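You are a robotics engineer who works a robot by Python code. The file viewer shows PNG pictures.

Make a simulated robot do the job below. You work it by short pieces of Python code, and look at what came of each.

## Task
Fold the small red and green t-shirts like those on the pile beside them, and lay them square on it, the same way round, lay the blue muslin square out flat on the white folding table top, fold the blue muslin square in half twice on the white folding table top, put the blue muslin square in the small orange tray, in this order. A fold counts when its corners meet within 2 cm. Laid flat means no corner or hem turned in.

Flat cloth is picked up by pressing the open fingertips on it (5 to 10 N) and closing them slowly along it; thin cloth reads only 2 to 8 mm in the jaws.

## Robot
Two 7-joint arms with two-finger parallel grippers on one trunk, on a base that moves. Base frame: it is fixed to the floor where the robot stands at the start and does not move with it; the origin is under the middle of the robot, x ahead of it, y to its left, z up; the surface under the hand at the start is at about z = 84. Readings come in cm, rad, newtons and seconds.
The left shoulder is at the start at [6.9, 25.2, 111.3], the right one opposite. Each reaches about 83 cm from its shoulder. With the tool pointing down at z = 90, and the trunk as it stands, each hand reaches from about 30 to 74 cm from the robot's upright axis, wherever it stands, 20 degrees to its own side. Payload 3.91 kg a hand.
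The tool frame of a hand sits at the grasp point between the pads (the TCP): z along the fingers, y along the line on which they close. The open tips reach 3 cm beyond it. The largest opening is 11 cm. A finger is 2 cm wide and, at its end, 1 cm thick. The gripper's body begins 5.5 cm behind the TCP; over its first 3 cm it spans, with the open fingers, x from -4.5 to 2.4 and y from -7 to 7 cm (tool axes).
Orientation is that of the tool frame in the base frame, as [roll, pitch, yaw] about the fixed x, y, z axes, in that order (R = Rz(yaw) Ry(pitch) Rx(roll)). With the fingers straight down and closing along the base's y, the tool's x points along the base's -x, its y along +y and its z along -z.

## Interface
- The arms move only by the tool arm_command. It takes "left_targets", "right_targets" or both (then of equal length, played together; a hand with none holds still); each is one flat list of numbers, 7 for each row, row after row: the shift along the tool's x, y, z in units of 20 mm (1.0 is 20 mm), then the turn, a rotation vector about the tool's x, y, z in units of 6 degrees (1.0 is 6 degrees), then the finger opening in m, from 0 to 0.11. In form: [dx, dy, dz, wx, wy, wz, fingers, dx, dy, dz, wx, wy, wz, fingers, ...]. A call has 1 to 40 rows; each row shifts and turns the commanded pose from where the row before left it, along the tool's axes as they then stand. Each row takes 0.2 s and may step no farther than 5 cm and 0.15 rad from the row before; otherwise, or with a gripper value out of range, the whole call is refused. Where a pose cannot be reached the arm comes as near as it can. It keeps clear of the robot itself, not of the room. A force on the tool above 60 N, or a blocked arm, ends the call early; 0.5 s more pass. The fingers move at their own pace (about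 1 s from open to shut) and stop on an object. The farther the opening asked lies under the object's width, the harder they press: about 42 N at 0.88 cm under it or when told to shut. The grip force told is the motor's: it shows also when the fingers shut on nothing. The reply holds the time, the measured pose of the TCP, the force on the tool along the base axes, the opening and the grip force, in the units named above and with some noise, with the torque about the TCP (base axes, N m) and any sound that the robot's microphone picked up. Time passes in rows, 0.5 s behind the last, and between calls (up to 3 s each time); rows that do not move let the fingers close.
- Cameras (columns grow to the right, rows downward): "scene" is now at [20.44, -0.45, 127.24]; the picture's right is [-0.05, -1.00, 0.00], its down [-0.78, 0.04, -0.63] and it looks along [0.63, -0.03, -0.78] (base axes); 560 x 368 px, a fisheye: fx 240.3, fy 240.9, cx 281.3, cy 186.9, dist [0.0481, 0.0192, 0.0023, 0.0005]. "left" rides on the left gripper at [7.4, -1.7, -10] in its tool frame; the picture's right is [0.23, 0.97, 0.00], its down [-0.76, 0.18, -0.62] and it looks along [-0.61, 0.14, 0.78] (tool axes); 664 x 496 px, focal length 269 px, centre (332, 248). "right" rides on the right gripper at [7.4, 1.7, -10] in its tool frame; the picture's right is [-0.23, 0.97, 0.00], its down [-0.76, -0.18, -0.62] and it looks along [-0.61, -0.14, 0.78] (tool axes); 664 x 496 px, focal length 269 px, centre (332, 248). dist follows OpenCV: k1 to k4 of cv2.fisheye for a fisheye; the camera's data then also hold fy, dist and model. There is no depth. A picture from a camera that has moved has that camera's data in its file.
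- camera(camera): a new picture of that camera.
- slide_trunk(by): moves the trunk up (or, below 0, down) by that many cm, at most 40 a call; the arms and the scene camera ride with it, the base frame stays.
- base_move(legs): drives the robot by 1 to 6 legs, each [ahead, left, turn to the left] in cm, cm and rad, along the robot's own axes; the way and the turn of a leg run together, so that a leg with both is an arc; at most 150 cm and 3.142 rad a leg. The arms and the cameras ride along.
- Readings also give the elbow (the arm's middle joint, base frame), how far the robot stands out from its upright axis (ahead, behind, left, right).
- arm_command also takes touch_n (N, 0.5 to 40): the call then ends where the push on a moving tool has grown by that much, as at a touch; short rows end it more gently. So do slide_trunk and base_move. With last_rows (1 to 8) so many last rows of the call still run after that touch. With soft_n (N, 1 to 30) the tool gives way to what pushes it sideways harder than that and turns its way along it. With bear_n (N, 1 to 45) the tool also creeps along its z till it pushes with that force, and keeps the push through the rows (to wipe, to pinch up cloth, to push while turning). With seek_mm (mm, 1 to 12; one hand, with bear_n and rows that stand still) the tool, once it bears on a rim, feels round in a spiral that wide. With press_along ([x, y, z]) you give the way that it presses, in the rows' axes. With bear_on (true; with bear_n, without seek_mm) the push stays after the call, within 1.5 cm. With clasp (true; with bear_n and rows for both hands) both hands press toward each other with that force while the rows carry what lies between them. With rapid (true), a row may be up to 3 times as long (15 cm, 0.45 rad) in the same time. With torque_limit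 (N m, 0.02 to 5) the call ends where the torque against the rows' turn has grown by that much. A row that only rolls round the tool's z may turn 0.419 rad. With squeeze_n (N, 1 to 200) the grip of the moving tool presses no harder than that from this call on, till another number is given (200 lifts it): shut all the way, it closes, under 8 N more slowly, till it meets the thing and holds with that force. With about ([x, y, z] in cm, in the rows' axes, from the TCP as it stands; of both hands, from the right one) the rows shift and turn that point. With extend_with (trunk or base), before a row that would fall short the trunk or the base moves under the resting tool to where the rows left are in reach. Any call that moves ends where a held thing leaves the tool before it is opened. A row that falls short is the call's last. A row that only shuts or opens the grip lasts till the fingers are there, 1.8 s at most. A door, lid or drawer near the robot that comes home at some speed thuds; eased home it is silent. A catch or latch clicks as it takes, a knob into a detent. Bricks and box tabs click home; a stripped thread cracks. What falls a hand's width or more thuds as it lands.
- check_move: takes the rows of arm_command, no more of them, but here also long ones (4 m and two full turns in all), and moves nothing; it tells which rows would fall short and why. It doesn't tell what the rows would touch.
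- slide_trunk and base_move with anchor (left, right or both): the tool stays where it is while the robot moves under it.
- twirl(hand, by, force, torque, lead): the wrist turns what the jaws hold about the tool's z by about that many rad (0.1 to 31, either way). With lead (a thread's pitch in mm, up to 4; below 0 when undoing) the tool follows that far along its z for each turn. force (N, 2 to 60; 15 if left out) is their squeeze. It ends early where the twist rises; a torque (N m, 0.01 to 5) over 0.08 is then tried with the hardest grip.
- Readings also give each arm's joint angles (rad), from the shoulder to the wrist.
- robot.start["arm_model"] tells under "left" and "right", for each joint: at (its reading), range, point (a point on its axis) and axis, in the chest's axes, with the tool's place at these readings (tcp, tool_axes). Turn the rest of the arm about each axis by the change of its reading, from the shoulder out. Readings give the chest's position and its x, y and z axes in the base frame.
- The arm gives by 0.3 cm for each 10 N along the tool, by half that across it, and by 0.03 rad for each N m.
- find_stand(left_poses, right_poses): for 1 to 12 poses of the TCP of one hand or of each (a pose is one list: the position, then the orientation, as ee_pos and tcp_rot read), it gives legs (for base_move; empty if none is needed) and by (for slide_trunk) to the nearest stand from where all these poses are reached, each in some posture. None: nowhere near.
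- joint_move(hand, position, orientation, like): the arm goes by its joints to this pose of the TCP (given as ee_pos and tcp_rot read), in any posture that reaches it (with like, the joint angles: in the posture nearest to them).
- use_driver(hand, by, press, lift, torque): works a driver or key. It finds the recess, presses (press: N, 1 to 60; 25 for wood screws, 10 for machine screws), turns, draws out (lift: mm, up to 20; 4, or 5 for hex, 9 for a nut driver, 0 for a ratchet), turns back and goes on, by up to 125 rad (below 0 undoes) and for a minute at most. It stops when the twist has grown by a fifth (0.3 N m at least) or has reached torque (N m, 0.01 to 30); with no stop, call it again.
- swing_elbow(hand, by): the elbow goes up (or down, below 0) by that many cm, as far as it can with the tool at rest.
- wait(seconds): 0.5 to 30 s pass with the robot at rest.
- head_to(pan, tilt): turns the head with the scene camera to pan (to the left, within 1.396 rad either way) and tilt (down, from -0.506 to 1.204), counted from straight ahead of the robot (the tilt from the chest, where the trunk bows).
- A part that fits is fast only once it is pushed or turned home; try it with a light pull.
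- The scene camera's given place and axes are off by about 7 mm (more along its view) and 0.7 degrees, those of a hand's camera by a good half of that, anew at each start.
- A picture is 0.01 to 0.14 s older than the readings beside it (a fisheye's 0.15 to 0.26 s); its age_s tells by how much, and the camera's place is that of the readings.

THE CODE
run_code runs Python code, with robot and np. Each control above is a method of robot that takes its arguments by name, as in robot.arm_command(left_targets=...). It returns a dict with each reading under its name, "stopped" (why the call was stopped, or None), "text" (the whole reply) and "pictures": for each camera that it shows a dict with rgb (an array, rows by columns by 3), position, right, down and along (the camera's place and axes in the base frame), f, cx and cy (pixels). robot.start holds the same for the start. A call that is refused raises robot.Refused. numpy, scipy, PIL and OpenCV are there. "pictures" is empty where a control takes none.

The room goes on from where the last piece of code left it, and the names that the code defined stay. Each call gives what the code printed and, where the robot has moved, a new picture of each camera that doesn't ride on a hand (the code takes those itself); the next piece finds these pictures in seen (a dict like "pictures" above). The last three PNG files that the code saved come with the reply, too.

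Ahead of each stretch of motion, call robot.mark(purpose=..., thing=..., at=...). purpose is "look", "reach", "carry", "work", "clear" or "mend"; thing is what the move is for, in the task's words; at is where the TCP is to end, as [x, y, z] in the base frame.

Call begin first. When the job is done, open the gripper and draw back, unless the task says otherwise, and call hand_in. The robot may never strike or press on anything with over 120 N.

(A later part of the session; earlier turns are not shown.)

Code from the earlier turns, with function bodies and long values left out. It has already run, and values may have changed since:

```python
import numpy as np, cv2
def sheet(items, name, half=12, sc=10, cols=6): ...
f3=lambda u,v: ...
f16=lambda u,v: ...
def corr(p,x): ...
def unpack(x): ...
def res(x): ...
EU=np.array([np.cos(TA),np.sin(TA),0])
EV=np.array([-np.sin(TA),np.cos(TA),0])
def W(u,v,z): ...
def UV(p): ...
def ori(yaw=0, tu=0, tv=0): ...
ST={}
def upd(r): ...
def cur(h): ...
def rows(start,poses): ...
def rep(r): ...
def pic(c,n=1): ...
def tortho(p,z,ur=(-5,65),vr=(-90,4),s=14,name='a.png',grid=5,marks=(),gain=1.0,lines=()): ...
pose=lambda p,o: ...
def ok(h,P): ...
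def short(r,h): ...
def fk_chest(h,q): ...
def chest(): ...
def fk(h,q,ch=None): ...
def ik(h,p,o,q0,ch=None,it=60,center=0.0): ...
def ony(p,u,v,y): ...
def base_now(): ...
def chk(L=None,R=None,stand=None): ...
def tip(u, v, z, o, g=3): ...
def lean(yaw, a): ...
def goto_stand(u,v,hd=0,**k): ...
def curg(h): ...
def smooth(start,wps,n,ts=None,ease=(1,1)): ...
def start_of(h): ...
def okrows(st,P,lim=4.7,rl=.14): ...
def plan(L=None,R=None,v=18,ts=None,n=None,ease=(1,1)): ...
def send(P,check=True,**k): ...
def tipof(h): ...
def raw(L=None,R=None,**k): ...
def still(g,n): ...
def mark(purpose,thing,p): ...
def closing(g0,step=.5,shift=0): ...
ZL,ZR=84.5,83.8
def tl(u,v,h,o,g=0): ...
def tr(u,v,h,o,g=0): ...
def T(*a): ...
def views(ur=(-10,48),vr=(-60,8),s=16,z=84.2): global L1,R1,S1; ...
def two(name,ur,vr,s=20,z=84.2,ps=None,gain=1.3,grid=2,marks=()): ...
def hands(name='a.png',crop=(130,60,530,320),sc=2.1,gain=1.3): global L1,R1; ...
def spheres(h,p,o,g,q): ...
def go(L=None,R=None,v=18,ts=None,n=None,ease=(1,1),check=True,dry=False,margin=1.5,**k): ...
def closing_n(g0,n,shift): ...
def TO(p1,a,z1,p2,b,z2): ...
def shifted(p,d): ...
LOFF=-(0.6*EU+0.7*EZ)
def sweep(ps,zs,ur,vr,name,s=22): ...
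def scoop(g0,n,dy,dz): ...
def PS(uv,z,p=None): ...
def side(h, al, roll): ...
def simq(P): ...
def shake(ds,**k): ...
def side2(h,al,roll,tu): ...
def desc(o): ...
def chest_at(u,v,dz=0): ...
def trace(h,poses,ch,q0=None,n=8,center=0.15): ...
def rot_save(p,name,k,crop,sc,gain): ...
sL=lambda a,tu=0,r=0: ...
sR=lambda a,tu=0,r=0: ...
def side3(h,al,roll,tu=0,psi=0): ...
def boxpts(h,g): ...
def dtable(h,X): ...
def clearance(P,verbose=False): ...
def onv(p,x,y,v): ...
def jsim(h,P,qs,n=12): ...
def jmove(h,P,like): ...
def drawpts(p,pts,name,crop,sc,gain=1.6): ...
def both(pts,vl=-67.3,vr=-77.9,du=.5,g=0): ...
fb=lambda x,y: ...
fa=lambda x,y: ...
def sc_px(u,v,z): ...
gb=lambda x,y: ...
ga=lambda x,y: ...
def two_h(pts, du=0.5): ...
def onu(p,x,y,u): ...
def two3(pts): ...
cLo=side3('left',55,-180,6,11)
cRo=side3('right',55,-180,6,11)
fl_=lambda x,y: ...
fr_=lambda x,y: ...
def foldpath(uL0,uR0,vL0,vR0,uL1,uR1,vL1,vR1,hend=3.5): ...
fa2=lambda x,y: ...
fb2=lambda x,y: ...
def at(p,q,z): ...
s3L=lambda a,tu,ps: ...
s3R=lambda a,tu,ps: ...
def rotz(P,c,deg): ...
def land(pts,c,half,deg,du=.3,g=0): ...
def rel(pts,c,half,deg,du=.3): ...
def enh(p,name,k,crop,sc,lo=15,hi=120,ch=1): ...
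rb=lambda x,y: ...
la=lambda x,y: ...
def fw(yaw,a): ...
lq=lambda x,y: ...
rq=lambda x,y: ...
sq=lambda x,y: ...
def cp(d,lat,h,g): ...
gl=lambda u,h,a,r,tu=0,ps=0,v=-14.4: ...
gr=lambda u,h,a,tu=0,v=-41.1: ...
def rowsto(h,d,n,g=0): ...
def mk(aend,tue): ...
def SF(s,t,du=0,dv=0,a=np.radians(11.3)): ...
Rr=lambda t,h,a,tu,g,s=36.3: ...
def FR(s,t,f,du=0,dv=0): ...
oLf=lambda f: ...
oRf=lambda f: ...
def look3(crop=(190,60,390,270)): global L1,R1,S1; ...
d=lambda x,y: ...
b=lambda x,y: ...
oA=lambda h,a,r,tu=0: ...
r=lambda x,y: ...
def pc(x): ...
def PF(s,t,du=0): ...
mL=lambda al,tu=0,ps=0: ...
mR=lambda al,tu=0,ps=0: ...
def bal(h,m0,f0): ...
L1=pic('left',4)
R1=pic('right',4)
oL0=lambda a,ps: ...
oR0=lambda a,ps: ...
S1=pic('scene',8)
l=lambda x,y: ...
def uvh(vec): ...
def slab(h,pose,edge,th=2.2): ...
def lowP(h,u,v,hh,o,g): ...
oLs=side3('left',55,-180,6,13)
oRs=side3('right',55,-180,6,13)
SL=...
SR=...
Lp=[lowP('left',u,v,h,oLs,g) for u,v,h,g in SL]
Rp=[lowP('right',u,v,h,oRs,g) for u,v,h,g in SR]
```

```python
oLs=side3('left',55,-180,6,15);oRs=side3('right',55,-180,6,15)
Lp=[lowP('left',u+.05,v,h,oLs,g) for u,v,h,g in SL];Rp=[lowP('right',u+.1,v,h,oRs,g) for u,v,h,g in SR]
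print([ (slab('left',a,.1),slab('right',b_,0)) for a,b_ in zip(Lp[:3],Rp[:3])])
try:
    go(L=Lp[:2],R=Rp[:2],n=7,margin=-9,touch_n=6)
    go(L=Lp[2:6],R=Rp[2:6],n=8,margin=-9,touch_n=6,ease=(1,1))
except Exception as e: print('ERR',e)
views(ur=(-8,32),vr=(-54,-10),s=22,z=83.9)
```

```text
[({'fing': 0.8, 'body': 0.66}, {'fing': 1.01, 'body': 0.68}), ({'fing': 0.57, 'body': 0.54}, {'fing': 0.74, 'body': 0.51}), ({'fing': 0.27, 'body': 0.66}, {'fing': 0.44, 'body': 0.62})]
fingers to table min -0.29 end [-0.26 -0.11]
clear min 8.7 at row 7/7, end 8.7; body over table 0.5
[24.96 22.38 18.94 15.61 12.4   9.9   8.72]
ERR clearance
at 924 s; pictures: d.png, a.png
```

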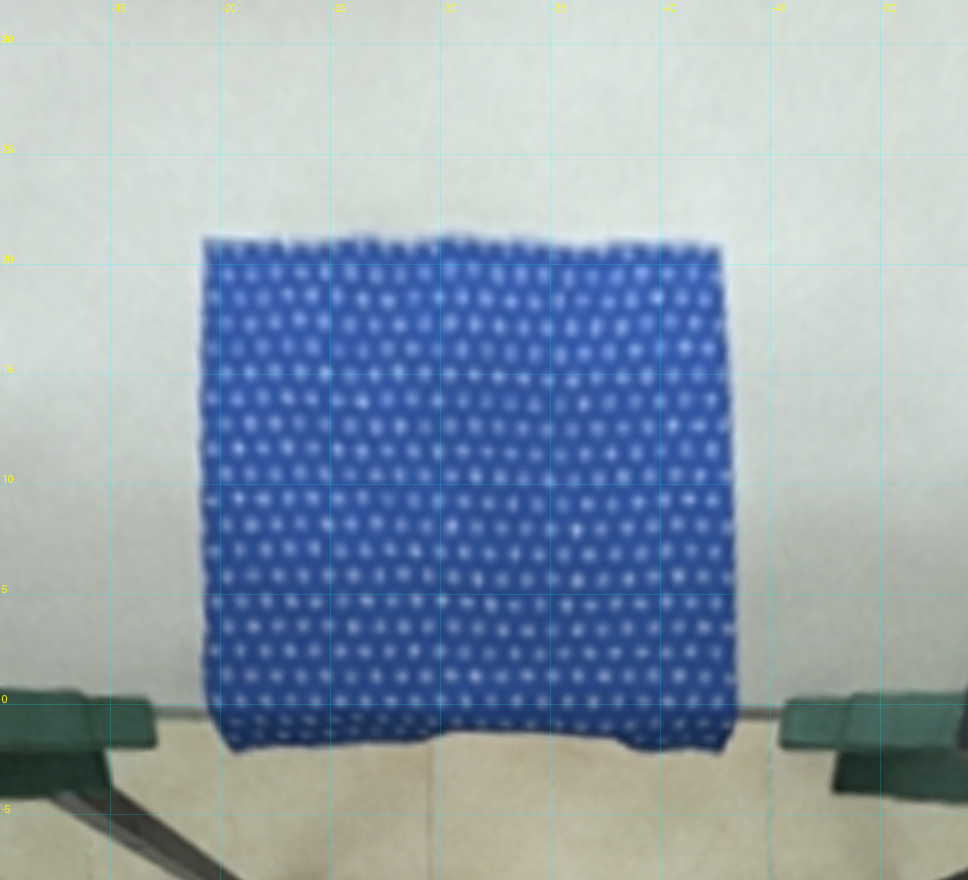

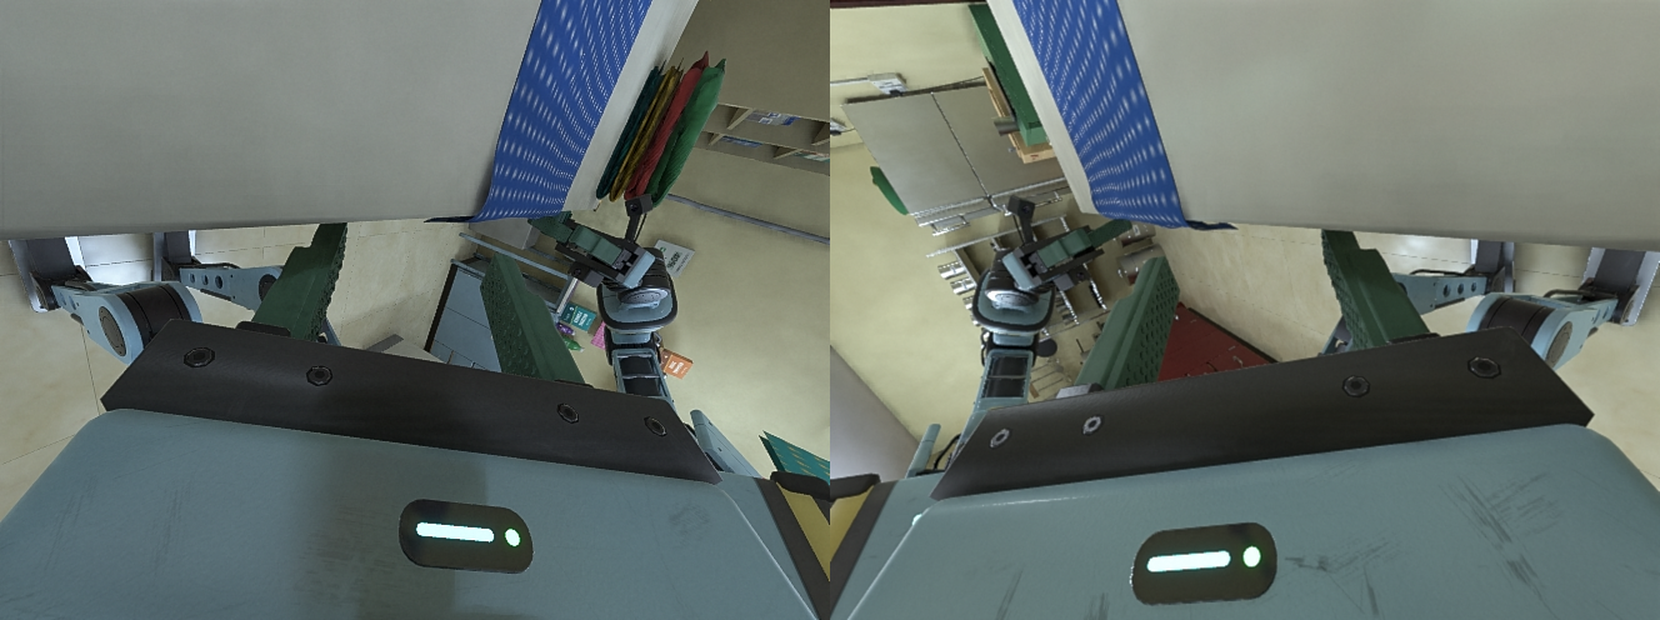

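```python
import dis
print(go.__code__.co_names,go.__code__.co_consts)
for i in dis.get_instructions(go):
    if i.opname not in ('RESUME','PUSH_NULL','POP_TOP','CACHE'): print(i.opname[:14],i.argrepr,end=' | ')
```

```text
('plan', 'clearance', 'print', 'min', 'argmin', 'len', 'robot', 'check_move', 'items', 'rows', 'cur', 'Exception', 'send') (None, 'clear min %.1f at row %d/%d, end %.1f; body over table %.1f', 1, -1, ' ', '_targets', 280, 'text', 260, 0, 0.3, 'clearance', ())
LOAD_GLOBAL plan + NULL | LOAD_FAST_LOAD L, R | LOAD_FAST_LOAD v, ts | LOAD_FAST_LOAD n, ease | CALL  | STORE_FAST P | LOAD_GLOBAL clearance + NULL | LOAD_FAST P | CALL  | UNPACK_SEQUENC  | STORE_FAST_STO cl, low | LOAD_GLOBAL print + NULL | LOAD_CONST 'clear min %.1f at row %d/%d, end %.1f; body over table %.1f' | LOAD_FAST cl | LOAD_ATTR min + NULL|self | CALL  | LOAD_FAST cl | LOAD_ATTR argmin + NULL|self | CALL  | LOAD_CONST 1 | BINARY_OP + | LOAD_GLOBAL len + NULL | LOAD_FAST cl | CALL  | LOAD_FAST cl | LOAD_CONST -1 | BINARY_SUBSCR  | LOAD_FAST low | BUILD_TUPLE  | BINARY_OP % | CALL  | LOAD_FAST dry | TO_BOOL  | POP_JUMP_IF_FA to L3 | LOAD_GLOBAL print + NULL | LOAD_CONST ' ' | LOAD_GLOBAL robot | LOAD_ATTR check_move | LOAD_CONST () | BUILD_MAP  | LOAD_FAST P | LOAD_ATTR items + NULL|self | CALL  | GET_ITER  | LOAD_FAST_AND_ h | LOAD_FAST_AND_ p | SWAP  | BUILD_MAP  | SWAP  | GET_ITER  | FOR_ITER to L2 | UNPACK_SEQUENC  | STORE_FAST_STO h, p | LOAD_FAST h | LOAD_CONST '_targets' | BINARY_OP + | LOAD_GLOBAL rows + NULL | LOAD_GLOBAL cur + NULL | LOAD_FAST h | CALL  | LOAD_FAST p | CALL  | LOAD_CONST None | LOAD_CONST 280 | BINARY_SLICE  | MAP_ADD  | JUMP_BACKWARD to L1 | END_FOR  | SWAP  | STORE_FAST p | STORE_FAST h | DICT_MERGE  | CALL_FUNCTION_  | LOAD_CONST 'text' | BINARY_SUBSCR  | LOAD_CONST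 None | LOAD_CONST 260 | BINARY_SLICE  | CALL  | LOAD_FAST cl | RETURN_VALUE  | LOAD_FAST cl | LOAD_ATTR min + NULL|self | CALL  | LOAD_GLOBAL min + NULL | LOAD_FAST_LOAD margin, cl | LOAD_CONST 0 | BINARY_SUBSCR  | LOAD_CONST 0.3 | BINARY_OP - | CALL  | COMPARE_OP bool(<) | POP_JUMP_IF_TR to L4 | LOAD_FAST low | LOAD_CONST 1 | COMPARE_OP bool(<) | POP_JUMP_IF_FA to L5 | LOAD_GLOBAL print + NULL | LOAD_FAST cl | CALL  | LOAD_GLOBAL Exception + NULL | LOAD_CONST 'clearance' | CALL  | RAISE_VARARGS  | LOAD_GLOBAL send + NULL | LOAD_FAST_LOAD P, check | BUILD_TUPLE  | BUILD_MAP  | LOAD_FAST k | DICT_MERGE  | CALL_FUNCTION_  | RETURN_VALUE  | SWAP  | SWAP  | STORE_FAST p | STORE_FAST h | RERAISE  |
at 924 s; pictures: none, as the robot has not moved
```

```python
def go2(L=None,R=None,v=18,ts=None,n=None,ease=(1,1),**k):
    P=plan(L,R,v,ts,n,ease);cl,low=clearance(P);print('clear %.1f body %.1f'%(cl.min(),low));assert cl.min()>1 and low>.4
    return send(P,True,**k)
oLs=side3('left',55,-180,6,17);oRs=side3('right',55,-180,6,17)
Lp=[lowP('left',u+.12,v,h,oLs,g) for u,v,h,g in SL];Rp=[lowP('right',u+.17,v,h,oRs,g) for u,v,h,g in SR]
print([ (slab('left',a,.1),slab('right',b_,0)) for a,b_ in zip(Lp[:3],Rp[:3])])
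r=go2(L=Lp[:2],R=Rp[:2],n=7,touch_n=6)
if not ST['stopped']: go2(L=Lp[2:6],R=Rp[2:6],n=8,touch_n=6)
views(ur=(-8,32),vr=(-54,-10),s=22,z=83.9)
```

```text
[({'fing': 0.83, 'body': 0.85}, {'fing': 1.06, 'body': 0.86}), ({'fing': 0.6, 'body': 0.73}, {'fing': 0.78, 'body': 0.7}), ({'fing': 0.28, 'body': 0.87}, {'fing': 0.46, 'body': 0.82})]
fingers to table min -0.35 end [-0.32 -0.13]
clear 8.7 body 0.7
t=927.5 stop=None
 l pos [30.41 17.   84.88] uv [ -0.8  -21.57] F [ 0.4 -0.6 -0.8] open 8.35 grip 0 elbow [10.68 59.   98.88]
 r pos [31.68 -2.91 83.84] uv [ -0.95 -41.52] F [ 0.1 -0.8 -0.3] open 8.60 grip 0 elbow [ 15.39 -46.3   94.01]
 base [-4.95, 4.43, 0.066] chest [0.24, 4.58, 112.55]
 rows 7
fingers to table min -0.51 end [1.23 1.13]
clear 9.1 body 0.7
t=929.5 stop=None
 l pos [28.45 18.44 86.15] uv [ -2.66 -19.99] F [ 0.5 -0.9 -0.9] open 2.60 grip 0 elbow [  8.81  60.31 100.82]
 r pos [29.82 -4.62 85.43] uv [ -2.93 -43.09] F [ 0.2 -0.3 -0.4] open 2.60 grip 0 elbow [ 13.99 -48.29  96.21]
 base [-4.95, 4.43, 0.066] chest [0.23, 4.58, 112.55]
 rows 8
at 929 s; pictures: scene, d.png, a.png
```

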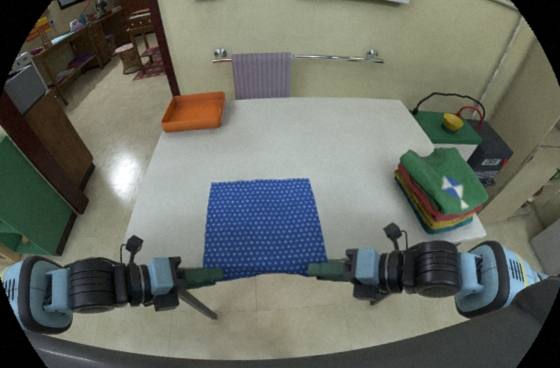

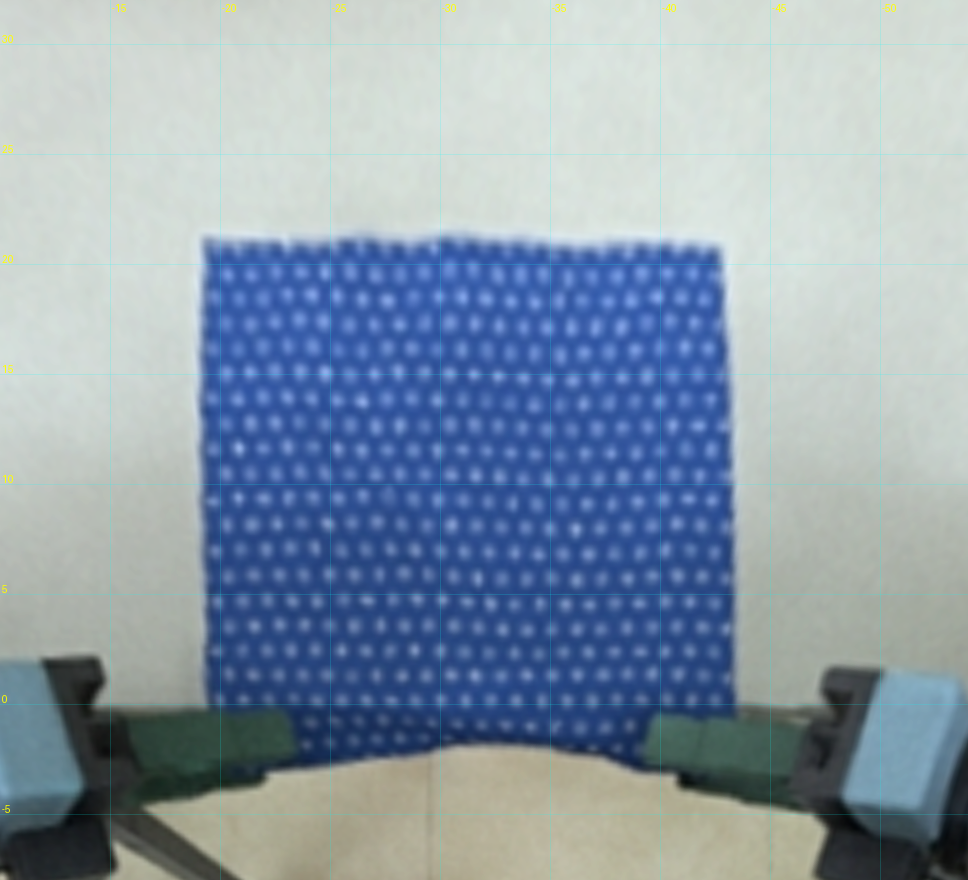

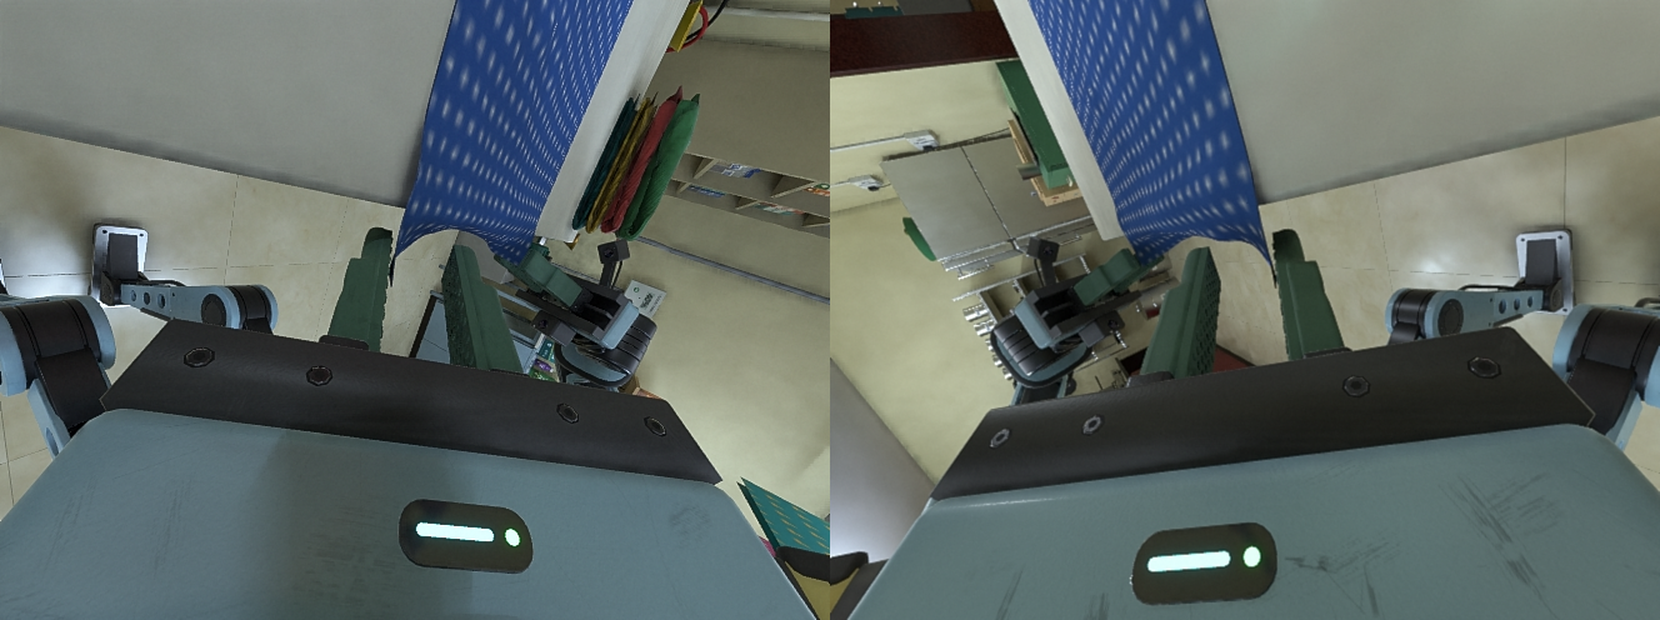

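```python
go2(L=[lowP('left',-1.7,-21.6,-.5,oLs,1.2),lowP('left',-1.6,-21.6,0,oLs,0)],R=[lowP('right',-1.95,-41.5,-.5,oRs,1.2),lowP('right',-1.85,-41.5,0,oRs,0)],n=5)
print(tipof('left'),tipof('right'))
views(ur=(-8,32),vr=(-54,-10),s=22,z=83.9)
```

```text
fingers to table min 0.87 end [0.97 0.87]
clear 15.5 body 2.6
t=931.5 stop=None
 l pos [28.51 19.2  86.23] uv [ -2.54 -19.24] F [ 0.4 -1.3 -0.9] open 0.17 grip 42 elbow [  8.4  60.7 101.5]
 r pos [30.01 -5.33 85.72] uv [ -2.79 -43.81] F [-0.4  0.8  3.9] open 0.17 grip 42 elbow [ 13.59 -48.89  97.1 ]
 base [-4.95, 4.43, 0.066] chest [0.22, 4.59, 112.55]
 rows 5
[ -1.64 -21.53  84.51] [ -1.88 -41.51  84.03]
at 932 s; pictures: scene, d.png, a.png
```

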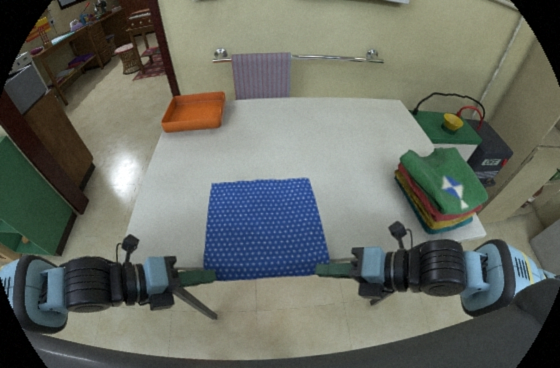

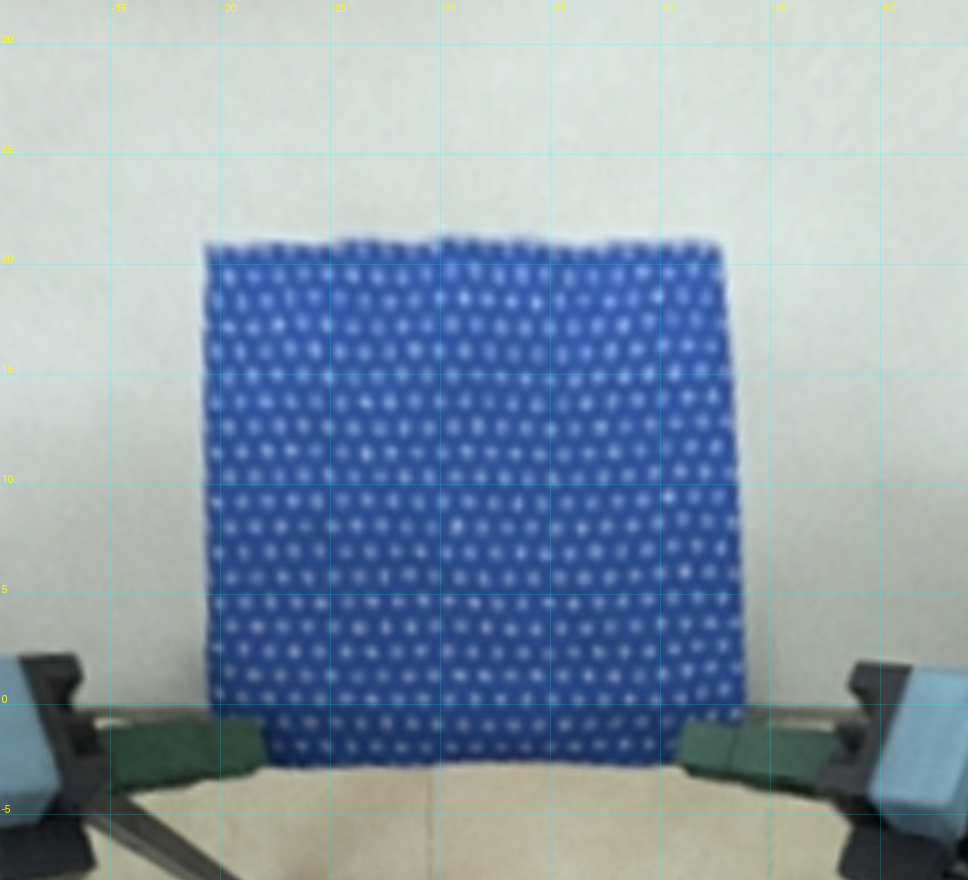

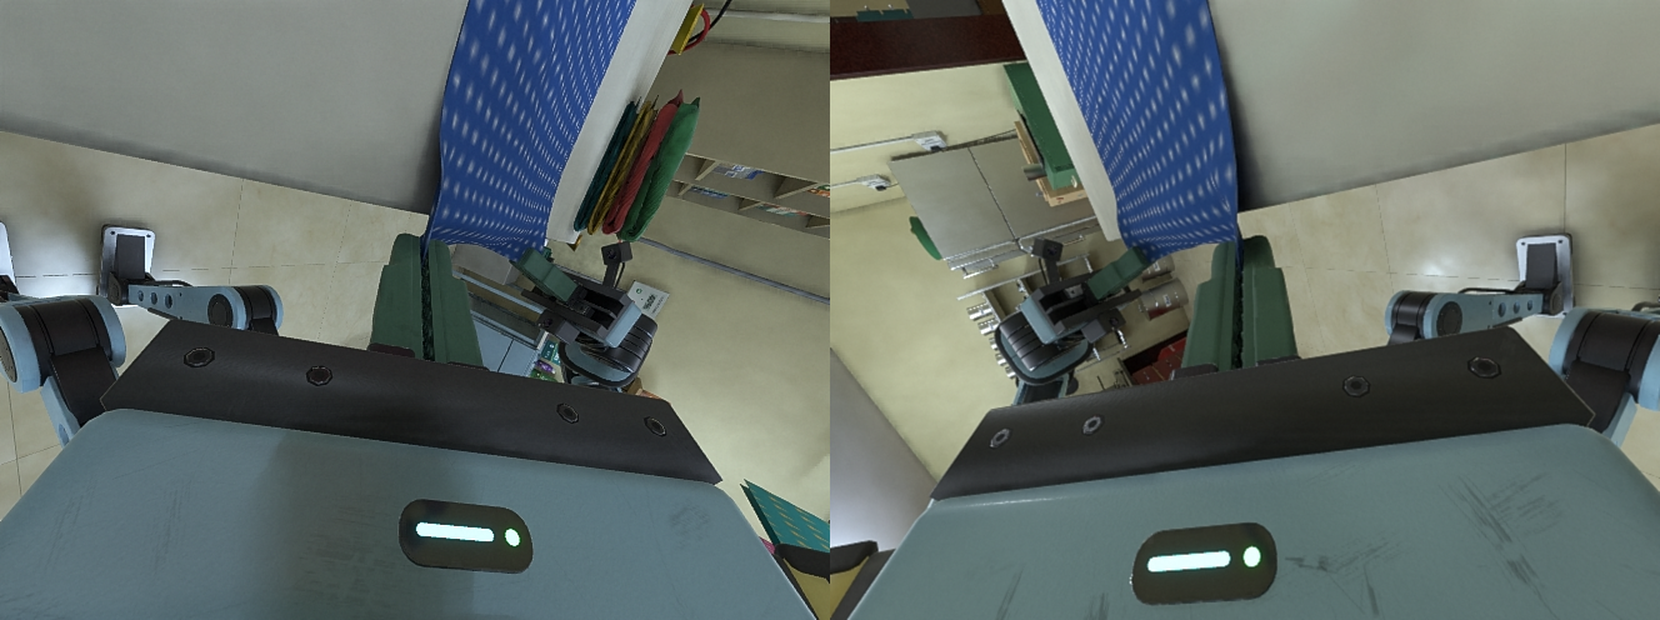

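```python
def mfold(uL0,uR0,vL0,vR0,uL1,uR1,vL1,vR1,H=1.0,hend=1.6):
    base=[(0,2.2,58,-176,5,12),(.04,4.6,66,-158,3,6),(.16,7.6,72,-132,0,2),(.38,9.6,76,-100,0,0),(.62,9.4,74,-72,0,0),(.83,6.9,66,-42,0,0),(.955,4.2,58,-16,0,0),(1,hend,50,0,0,0)]
    L=[];R=[]
    for i,(f,h,a,r,tu,ps) in enumerate(base):
        g=min(1,(i+.3)/5);h=h*H if i<7 else h
        L.append(tl(uL0+f*(uL1-uL0),vL0+g*(vL1-vL0),h,side3('left',a,r,tu,ps),0));R.append(tr(uR0+f*(uR1-uR0),vR0+g*(vR1-vR0),h,side3('right',a,r,tu,ps),0))
    return dict(L=L,R=R)
fp=mfold(-1.6,-1.85,-21.55,-41.5,21.0,20.5,-21.15,-40.75)
mark('work','blue muslin square: first fold in half',fp['L'][-1])
go(L=fp['L'][:7],R=fp['R'][:7],v=13,margin=.2)
views(ur=(-4,32),vr=(-54,-10),s=22,z=83.9)
```

```text
fingers to table min 1.10 end [3.25 3.25]
clear min 18.0 at row 24/24, end 18.0; body over table 1.8
t=936.8 stop=None
 l pos [50.97 21.32 90.21] uv [ 20.01 -18.72] F [ 0.5 -0.9 -0.6] open 0.17 grip 42 elbow [ 23.91  53.01 106.6 ]
 r pos [52.22 -3.26 89.31] uv [ 19.51 -43.32] F [-0.2 -0.8 -0.1] open 0.17 grip 42 elbow [ 30.02 -39.09 102.9 ]
 base [-4.95, 4.43, 0.066] chest [0.24, 4.58, 112.51]
 rows 24
at 937 s; pictures: scene, d.png, a.png
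```

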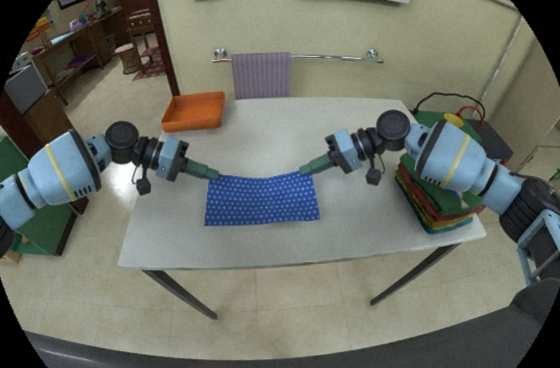

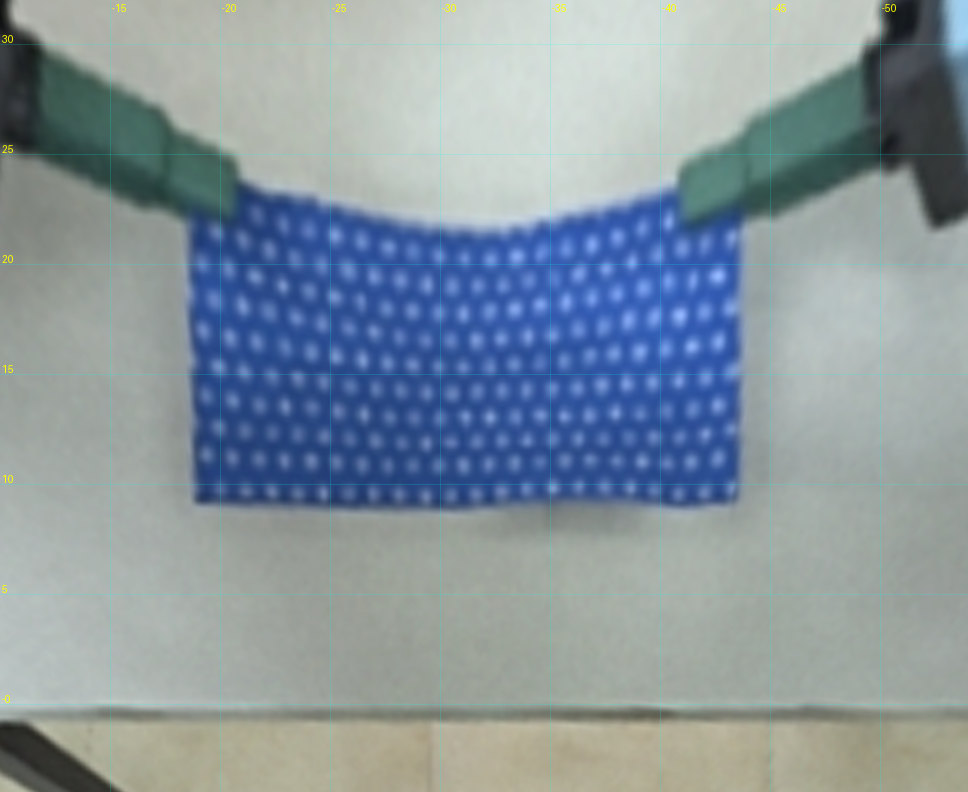

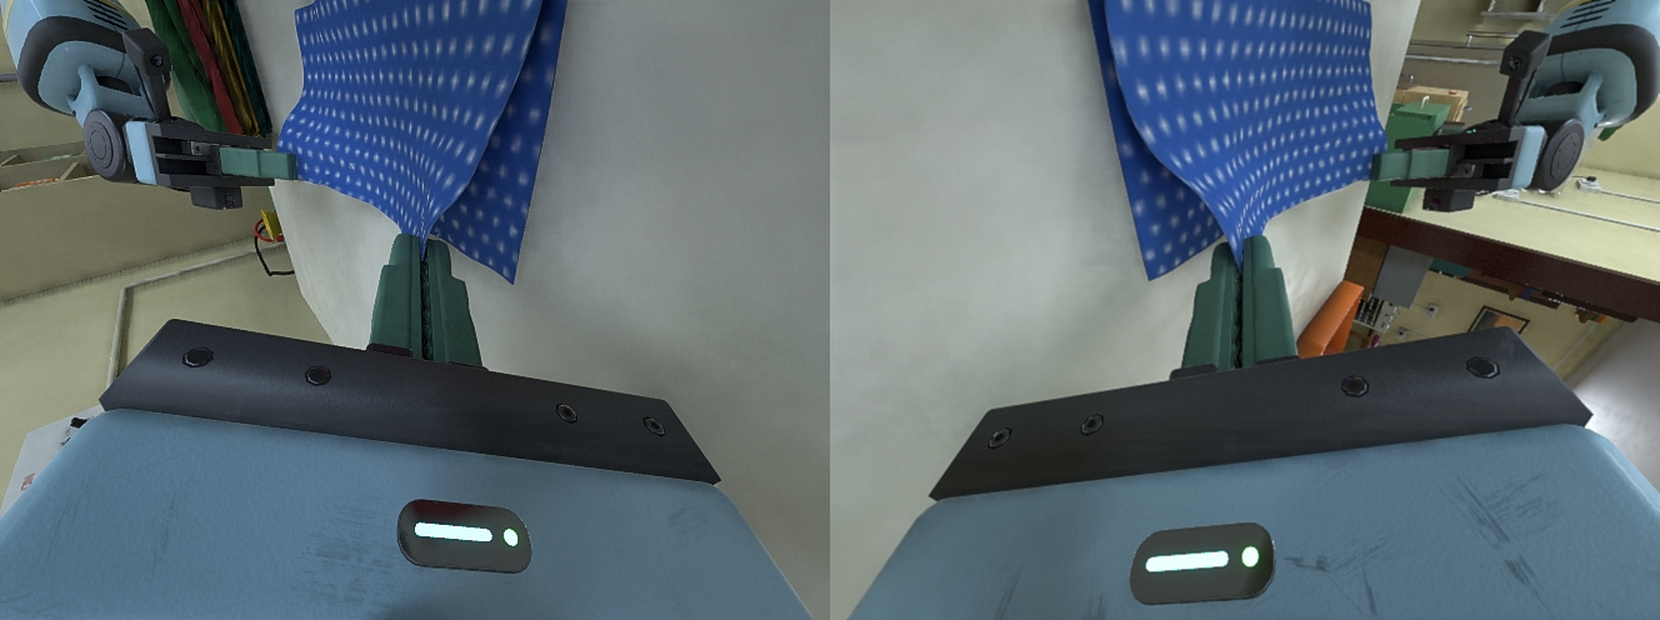

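```python
cl_=at(L1,(514/1.25,284/1.25),84.5);cr_=at(R1,((1149-830)/1.25,281/1.25),83.8);print(cl_,cr_,tipof('left'),tipof('right'))
print('side L top',onv(L1,470/1.25,185/1.25,-19.3),onv(L1,500/1.25,115/1.25,-19.3),'bottom',at(L1,(545/1.25,120/1.25),84.5))
print('side R top',onv(R1,(1190-830)/1.25,185/1.25,-43),onv(R1,(1135-830)/1.25,120/1.25,-43),'bottom',at(R1,((1113-830)/1.25,120/1.25),83.8))
print('scene side',[at(S1,q,83.7+h) for q,h in [((208.5,185),3.5),((313,181),3.5),((205,224),.6),((320,219),.6)]])
```

```text
[ 21.9 -19.1] [ 20.9 -42.6] [ 20.   -21.27  88.63] [ 19.52 -40.79  87.7 ]
side L top [ 16.59 -19.3    3.74] [ 14.52 -19.3    2.62] bottom [ 14.8 -18.9]
side R top [ 15.58 -43.     3.34] [ 13.93 -43.     1.13] bottom [ 14.1 -43.1]
scene side [array([ 17.4, -19.8]), array([ 16.9, -42.9]), array([  9.2, -19.2]), array([  8.9, -43.5])]
at 937 s; pictures: none, as the robot has not moved
```

```python
def mrelease(uL,uR,vL,vR,he=1.6,al=50,up=None):
    go(L=[tl(uL-.25,vL,(he+4.2)/2,sL(54,0,-7),0),tl(uL,vL,he,sL(al),0)],R=[tr(uR-.25,vR,(he+4.2)/2,sR(54,0,-7),0),tr(uR,vR,he,sR(al),0)],n=4,margin=.2)
    g=2.0;dv=g/2*np.cos(np.radians(al));dh=g/2*np.sin(np.radians(al))
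    Lp=[tl(uL,vL-dv,he+dh,sL(al),g),tl(uL+.5,vL-dv+1.5,he+dh-.1,sL(al-2),g),tl(uL+1.2,vL-dv+3.6,he+dh,sL(al-4),g),tl(uL+1,vL+3.6,6,sL(al-10),1.4)]
    Rp=[tr(uR,vR+dv,he+dh,sR(al),g),tr(uR+.5,vR+dv-1.5,he+dh-.1,sR(al-2),g),tr(uR+1.2,vR+dv-3.6,he+dh,sR(al-4),g),tr(uR+1,vR-3.6,6,sR(al-10),1.4)]
    return Lp,Rp
mark('work','blue muslin square: lay the corners together',tl(21.3,-21.15,1.6,sL(50),0))
Lp,Rp=mrelease(21.3,20.4,-21.15,-40.55)
mark('clear','blue muslin square',Lp[-1])
go(L=Lp[:1],R=Rp[:1],n=3,margin=.2)
go(L=Lp[1:],R=Rp[1:],n=7,margin=.2)
views(ur=(-4,32),vr=(-54,-10),s=22,z=83.9)
```

```text
fingers to table min 0.93 end [0.93 0.93]
clear min 17.5 at row 4/4, end 17.5; body over table 1.8
t=938.1 stop=None
 l pos [52.24 21.31 88.05] uv [ 21.28 -18.82] F [ 0.4 -0.5 -0.5] open 0.17 grip 42 elbow [ 25.71  51.29 108.3 ]
 r pos [53.09 -2.72 87.3 ] uv [ 20.42 -42.85] F [-0.3 -0.8  0. ] open 0.17 grip 42 elbow [ 31.49 -37.5  104.31]
 base [-4.95, 4.43, 0.066] chest [0.24, 4.58, 112.51]
 rows 4
fingers to table min 0.91 end [0.93 0.93]
clear min 14.9 at row 3/3, end 14.9; body over table 2.0
t=938.9 stop=None
 l pos [52.35 20.71 88.82] uv [ 21.35 -19.42] F [ 0.5 -0.5 -0.6] open 1.98 grip 0 elbow [ 25.9   51.11 108.41]
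 r pos [53.07 -2.09 88.1 ] uv [ 20.45 -42.22] F [ 0.1 -0.9 -0.2] open 1.98 grip 0 elbow [ 31.69 -37.31 104.7 ]
 base [-4.95, 4.43, 0.066] chest [0.24, 4.58, 112.51]
 rows 3
fingers to table min 0.88 end [5.01 5.01]
clear min 15.9 at row 1/7, end 23.2; body over table 2.6
t=940.8 stop=None
 l pos [52.99 24.52 92.75] uv [ 22.25 -15.67] F [ 0.2 -0.3 -0.8] open 1.38 grip 0 elbow [ 25.6   51.6  112.88]
 r pos [54.22 -5.88 92.06] uv [ 21.32 -46.08] F [ 0.  -0.6 -0.1] open 1.48 grip 0 elbow [ 31.8  -38.21 108.79]
 base [-4.95, 4.43, 0.066] chest [0.25, 4.58, 112.5]
 rows 7
at 941 s; pictures: scene, d.png, a.png
```

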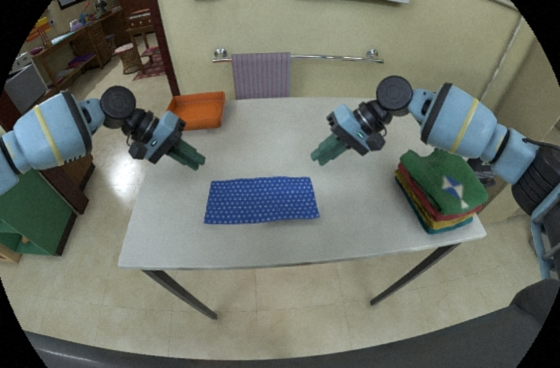

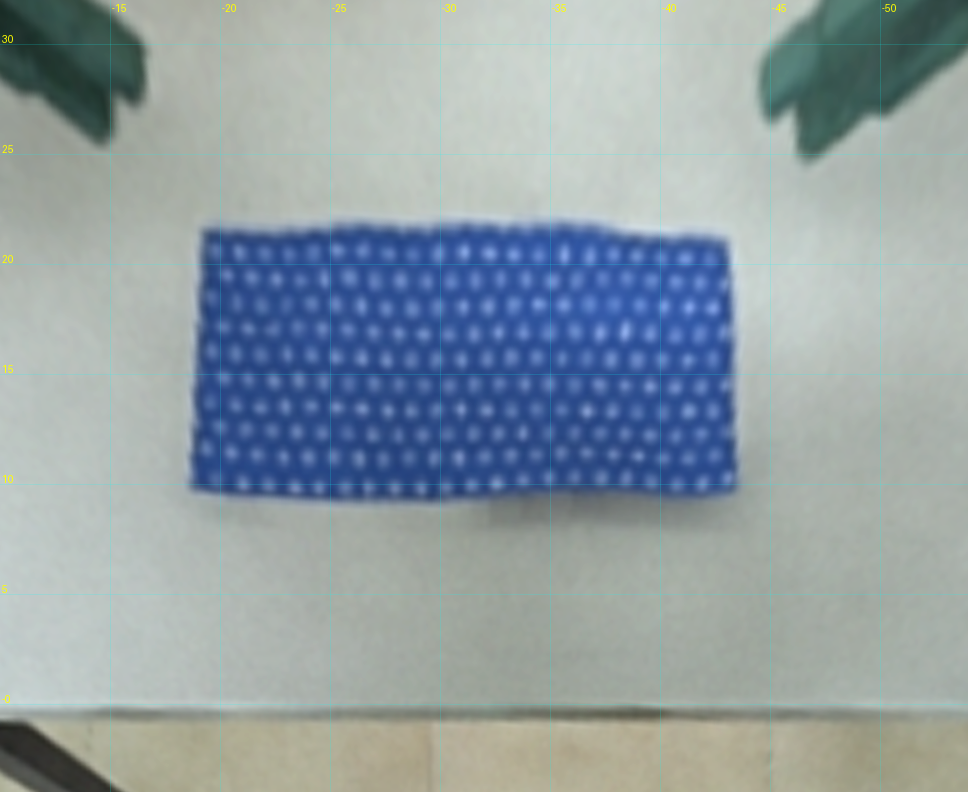

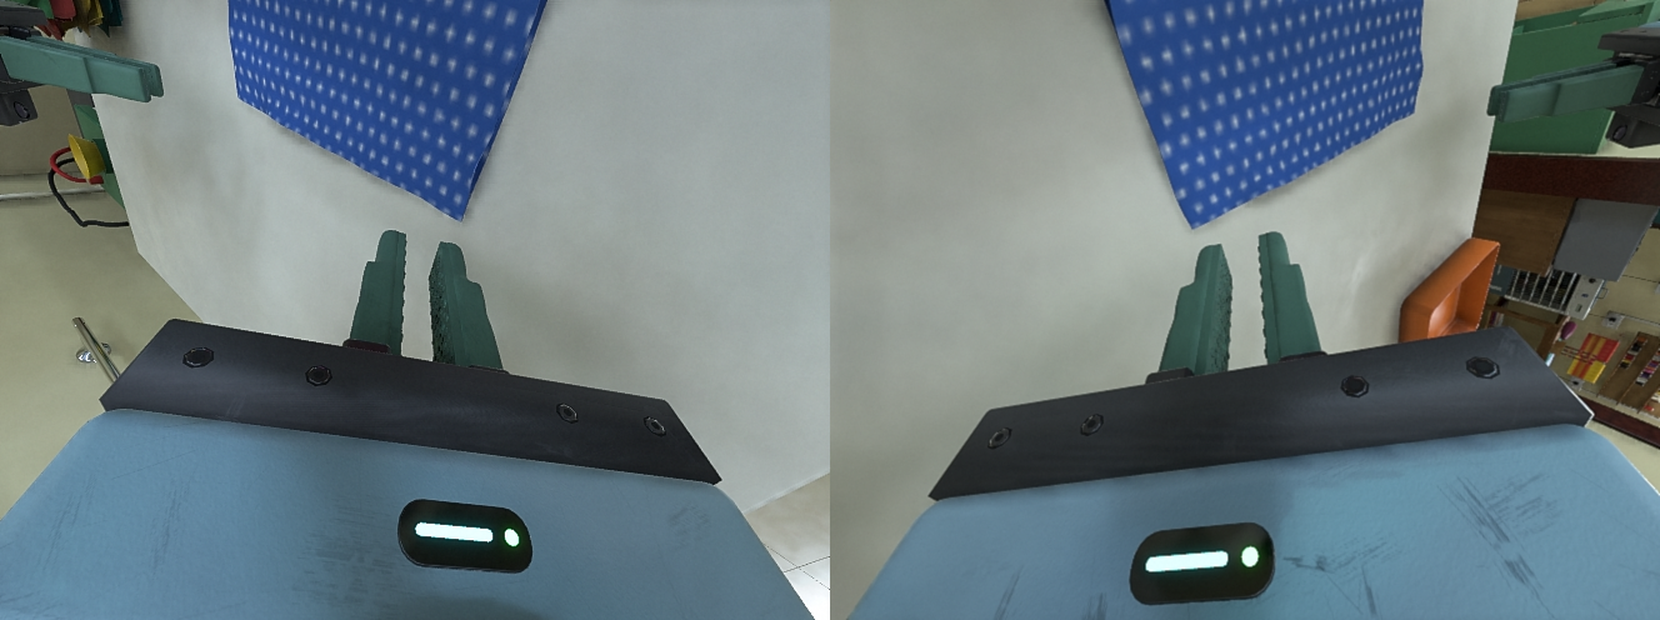

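```python
oTl=lambda th,a=20:side3('left',a,-90,0,40-th);oTr=lambda th,a=20:side3('right',a,-90,0,-40+th)
def strip(th,cu,cv,d):
    t=np.radians(th);return np.array([cu+d*np.sin(t),cv+d*np.cos(t)])
def tipfor(h,c,o,hh):
    z=uvh(o.as_matrix()[:,2]);zh=z[:2]/np.linalg.norm(z[:2]);p=c+.7*zh+(np.array([.9,0]) if h=='left' else np.array([.4,-.3]))
    return (tl if h=='left' else tr)(*p,hh,o,0)
c0=(15.4,-31.1)
way=[(0,15.4,-31.1),(15,15.3,-31.15),(30,15.1,-31.2),(45,14.8,-31.3),(60,14.2,-31.4),(75,13,-31.5),(86,11.3,-31.55),(90,9.2,-31.6)]
TL=lambda w,hh:tipfor('left',strip(*w,8.6+.15*w[0]/90),oTl(w[0]),hh);TR=lambda w,hh:tipfor('right',strip(*w,-7.5-.15*w[0]/90),oTr(w[0]),hh)
Lp=[tl(19,-20,7,side3('left',30,-45,0,20),.4),TL(way[0],3.6),TL(way[0],.75)]
Rp=[tr(19,-41.5,7,side3('right',30,-45,0,-20),.4),TR(way[0],3.6),TR(way[0],.75)]
go(L=Lp+[TL(w,.7) for w in way[1:]],R=Rp+[TR(w,.7) for w in way[1:]],v=16,dry=True)
print(desc(oTl(0)),desc(oTl(90)));print(desc(oTr(0)),desc(oTr(90)))
```

```text
fingers to table min 0.46 end [0.46 0.46]
clear min 8.3 at row 18/31, end 9.6; body over table 8.0
  every row is in reach
x[-0.6   0.72 -0.34] y[ 0.77  0.64 -0.  ] z[ 0.22 -0.26 -0.94] x[ 0.72  0.6  -0.34] y[ 0.64 -0.77 -0.  ] z[-0.26 -0.22 -0.94]
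x[ 0.6  -0.72 -0.34] y[-0.77 -0.64  0.  ] z[-0.22  0.26 -0.94] x[-0.72 -0.6  -0.34] y[-0.64  0.77  0.  ] z[ 0.26  0.22 -0.94]
at 941 s; pictures: scene
```

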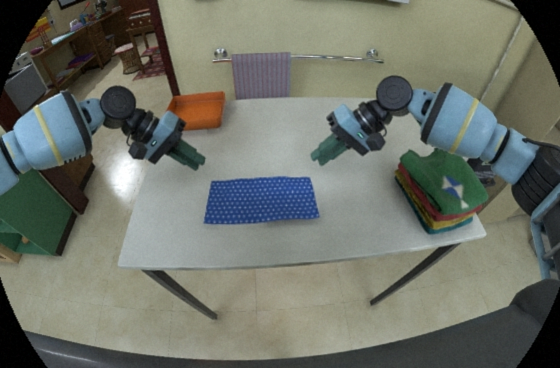

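```python
mark('reach','blue muslin square, folded once',Lp[-1])
go(L=Lp,R=Rp,v=14,margin=1)
raw(L=still(0,4),R=still(0,4),bear_n=3)
hl=tipof('left')[2]-ZL;hr=tipof('right')[2]-ZR;print(hl,hr)
mark('carry','blue muslin square: turn it for the second fold',TR(way[-1],hr))
go(L=[TL(w,hl) for w in way[1:-1]],R=[TR(w,hr) for w in way[1:-1]],n=17,margin=1,bear_n=3)
print(tipof('left'),tipof('right'))
views(ur=(-8,30),vr=(-52,-12),s=22,z=83.9)
```

```text
fingers to table min 0.51 end [0.51 0.51]
clear min 8.7 at row 18/19, end 8.7; body over table 8.0
t=945.0 stop=None
 l pos [47.32 17.53 88.1 ] uv [ 16.1  -22.24] F [ 0.  -0.4 -0.8] open 0.00 grip 33 elbow [ 28.41  46.69 117.98]
 r pos [48.53  0.65 87.39] uv [ 16.11 -39.16] F [-0.3 -0.4  0.2] open 0.00 grip 33 elbow [ 35.6  -29.49 107.1 ]
 base [-4.95, 4.43, 0.066] chest [0.3, 4.59, 112.34]
 rows 19
t=946.2 stop=None
 l pos [47.4  17.44 87.7 ] uv [ 16.18 -22.33] F [-0.5 -0.1  2.2] open 0.00 grip 32 elbow [ 28.6   46.6  117.69]
 r pos [48.37  0.71 87.09] uv [ 15.96 -39.09] F [ 0.1 -0.6  2.5] open 0.00 grip 32 elbow [ 35.5  -29.49 106.91]
 base [-4.95, 4.43, 0.066] chest [0.28, 4.59, 112.34]
 tips [ 16.82 -23.13  84.88] [ 15.32 -38.31  84.26]
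0.3788266741074011 0.46477990561325555
fingers to table min 0.14 end [0.14 0.22]
clear min 8.5 at row 1/17, end 9.6; body over table 7.6
t=950.1 stop=None
 l pos [52.94  9.38 87.74] uv [ 21.13 -30.77] F [0.2 0.5 4. ] open 0.00 grip 33 elbow [ 33.61  33.41 109.71]
 r pos [35.89  6.33 87.11] uv [  3.91 -32.6 ] F [ 1.1 -1.   4.7] open 0.00 grip 33 elbow [ 35.19 -29.21 104.48]
 base [-4.95, 4.43, 0.066] chest [0.27, 4.59, 112.34]
 rows 17
[ 20.4  -31.47  84.92] [  4.65 -31.87  84.29]
at 950 s; pictures: scene, d.png, a.png
```

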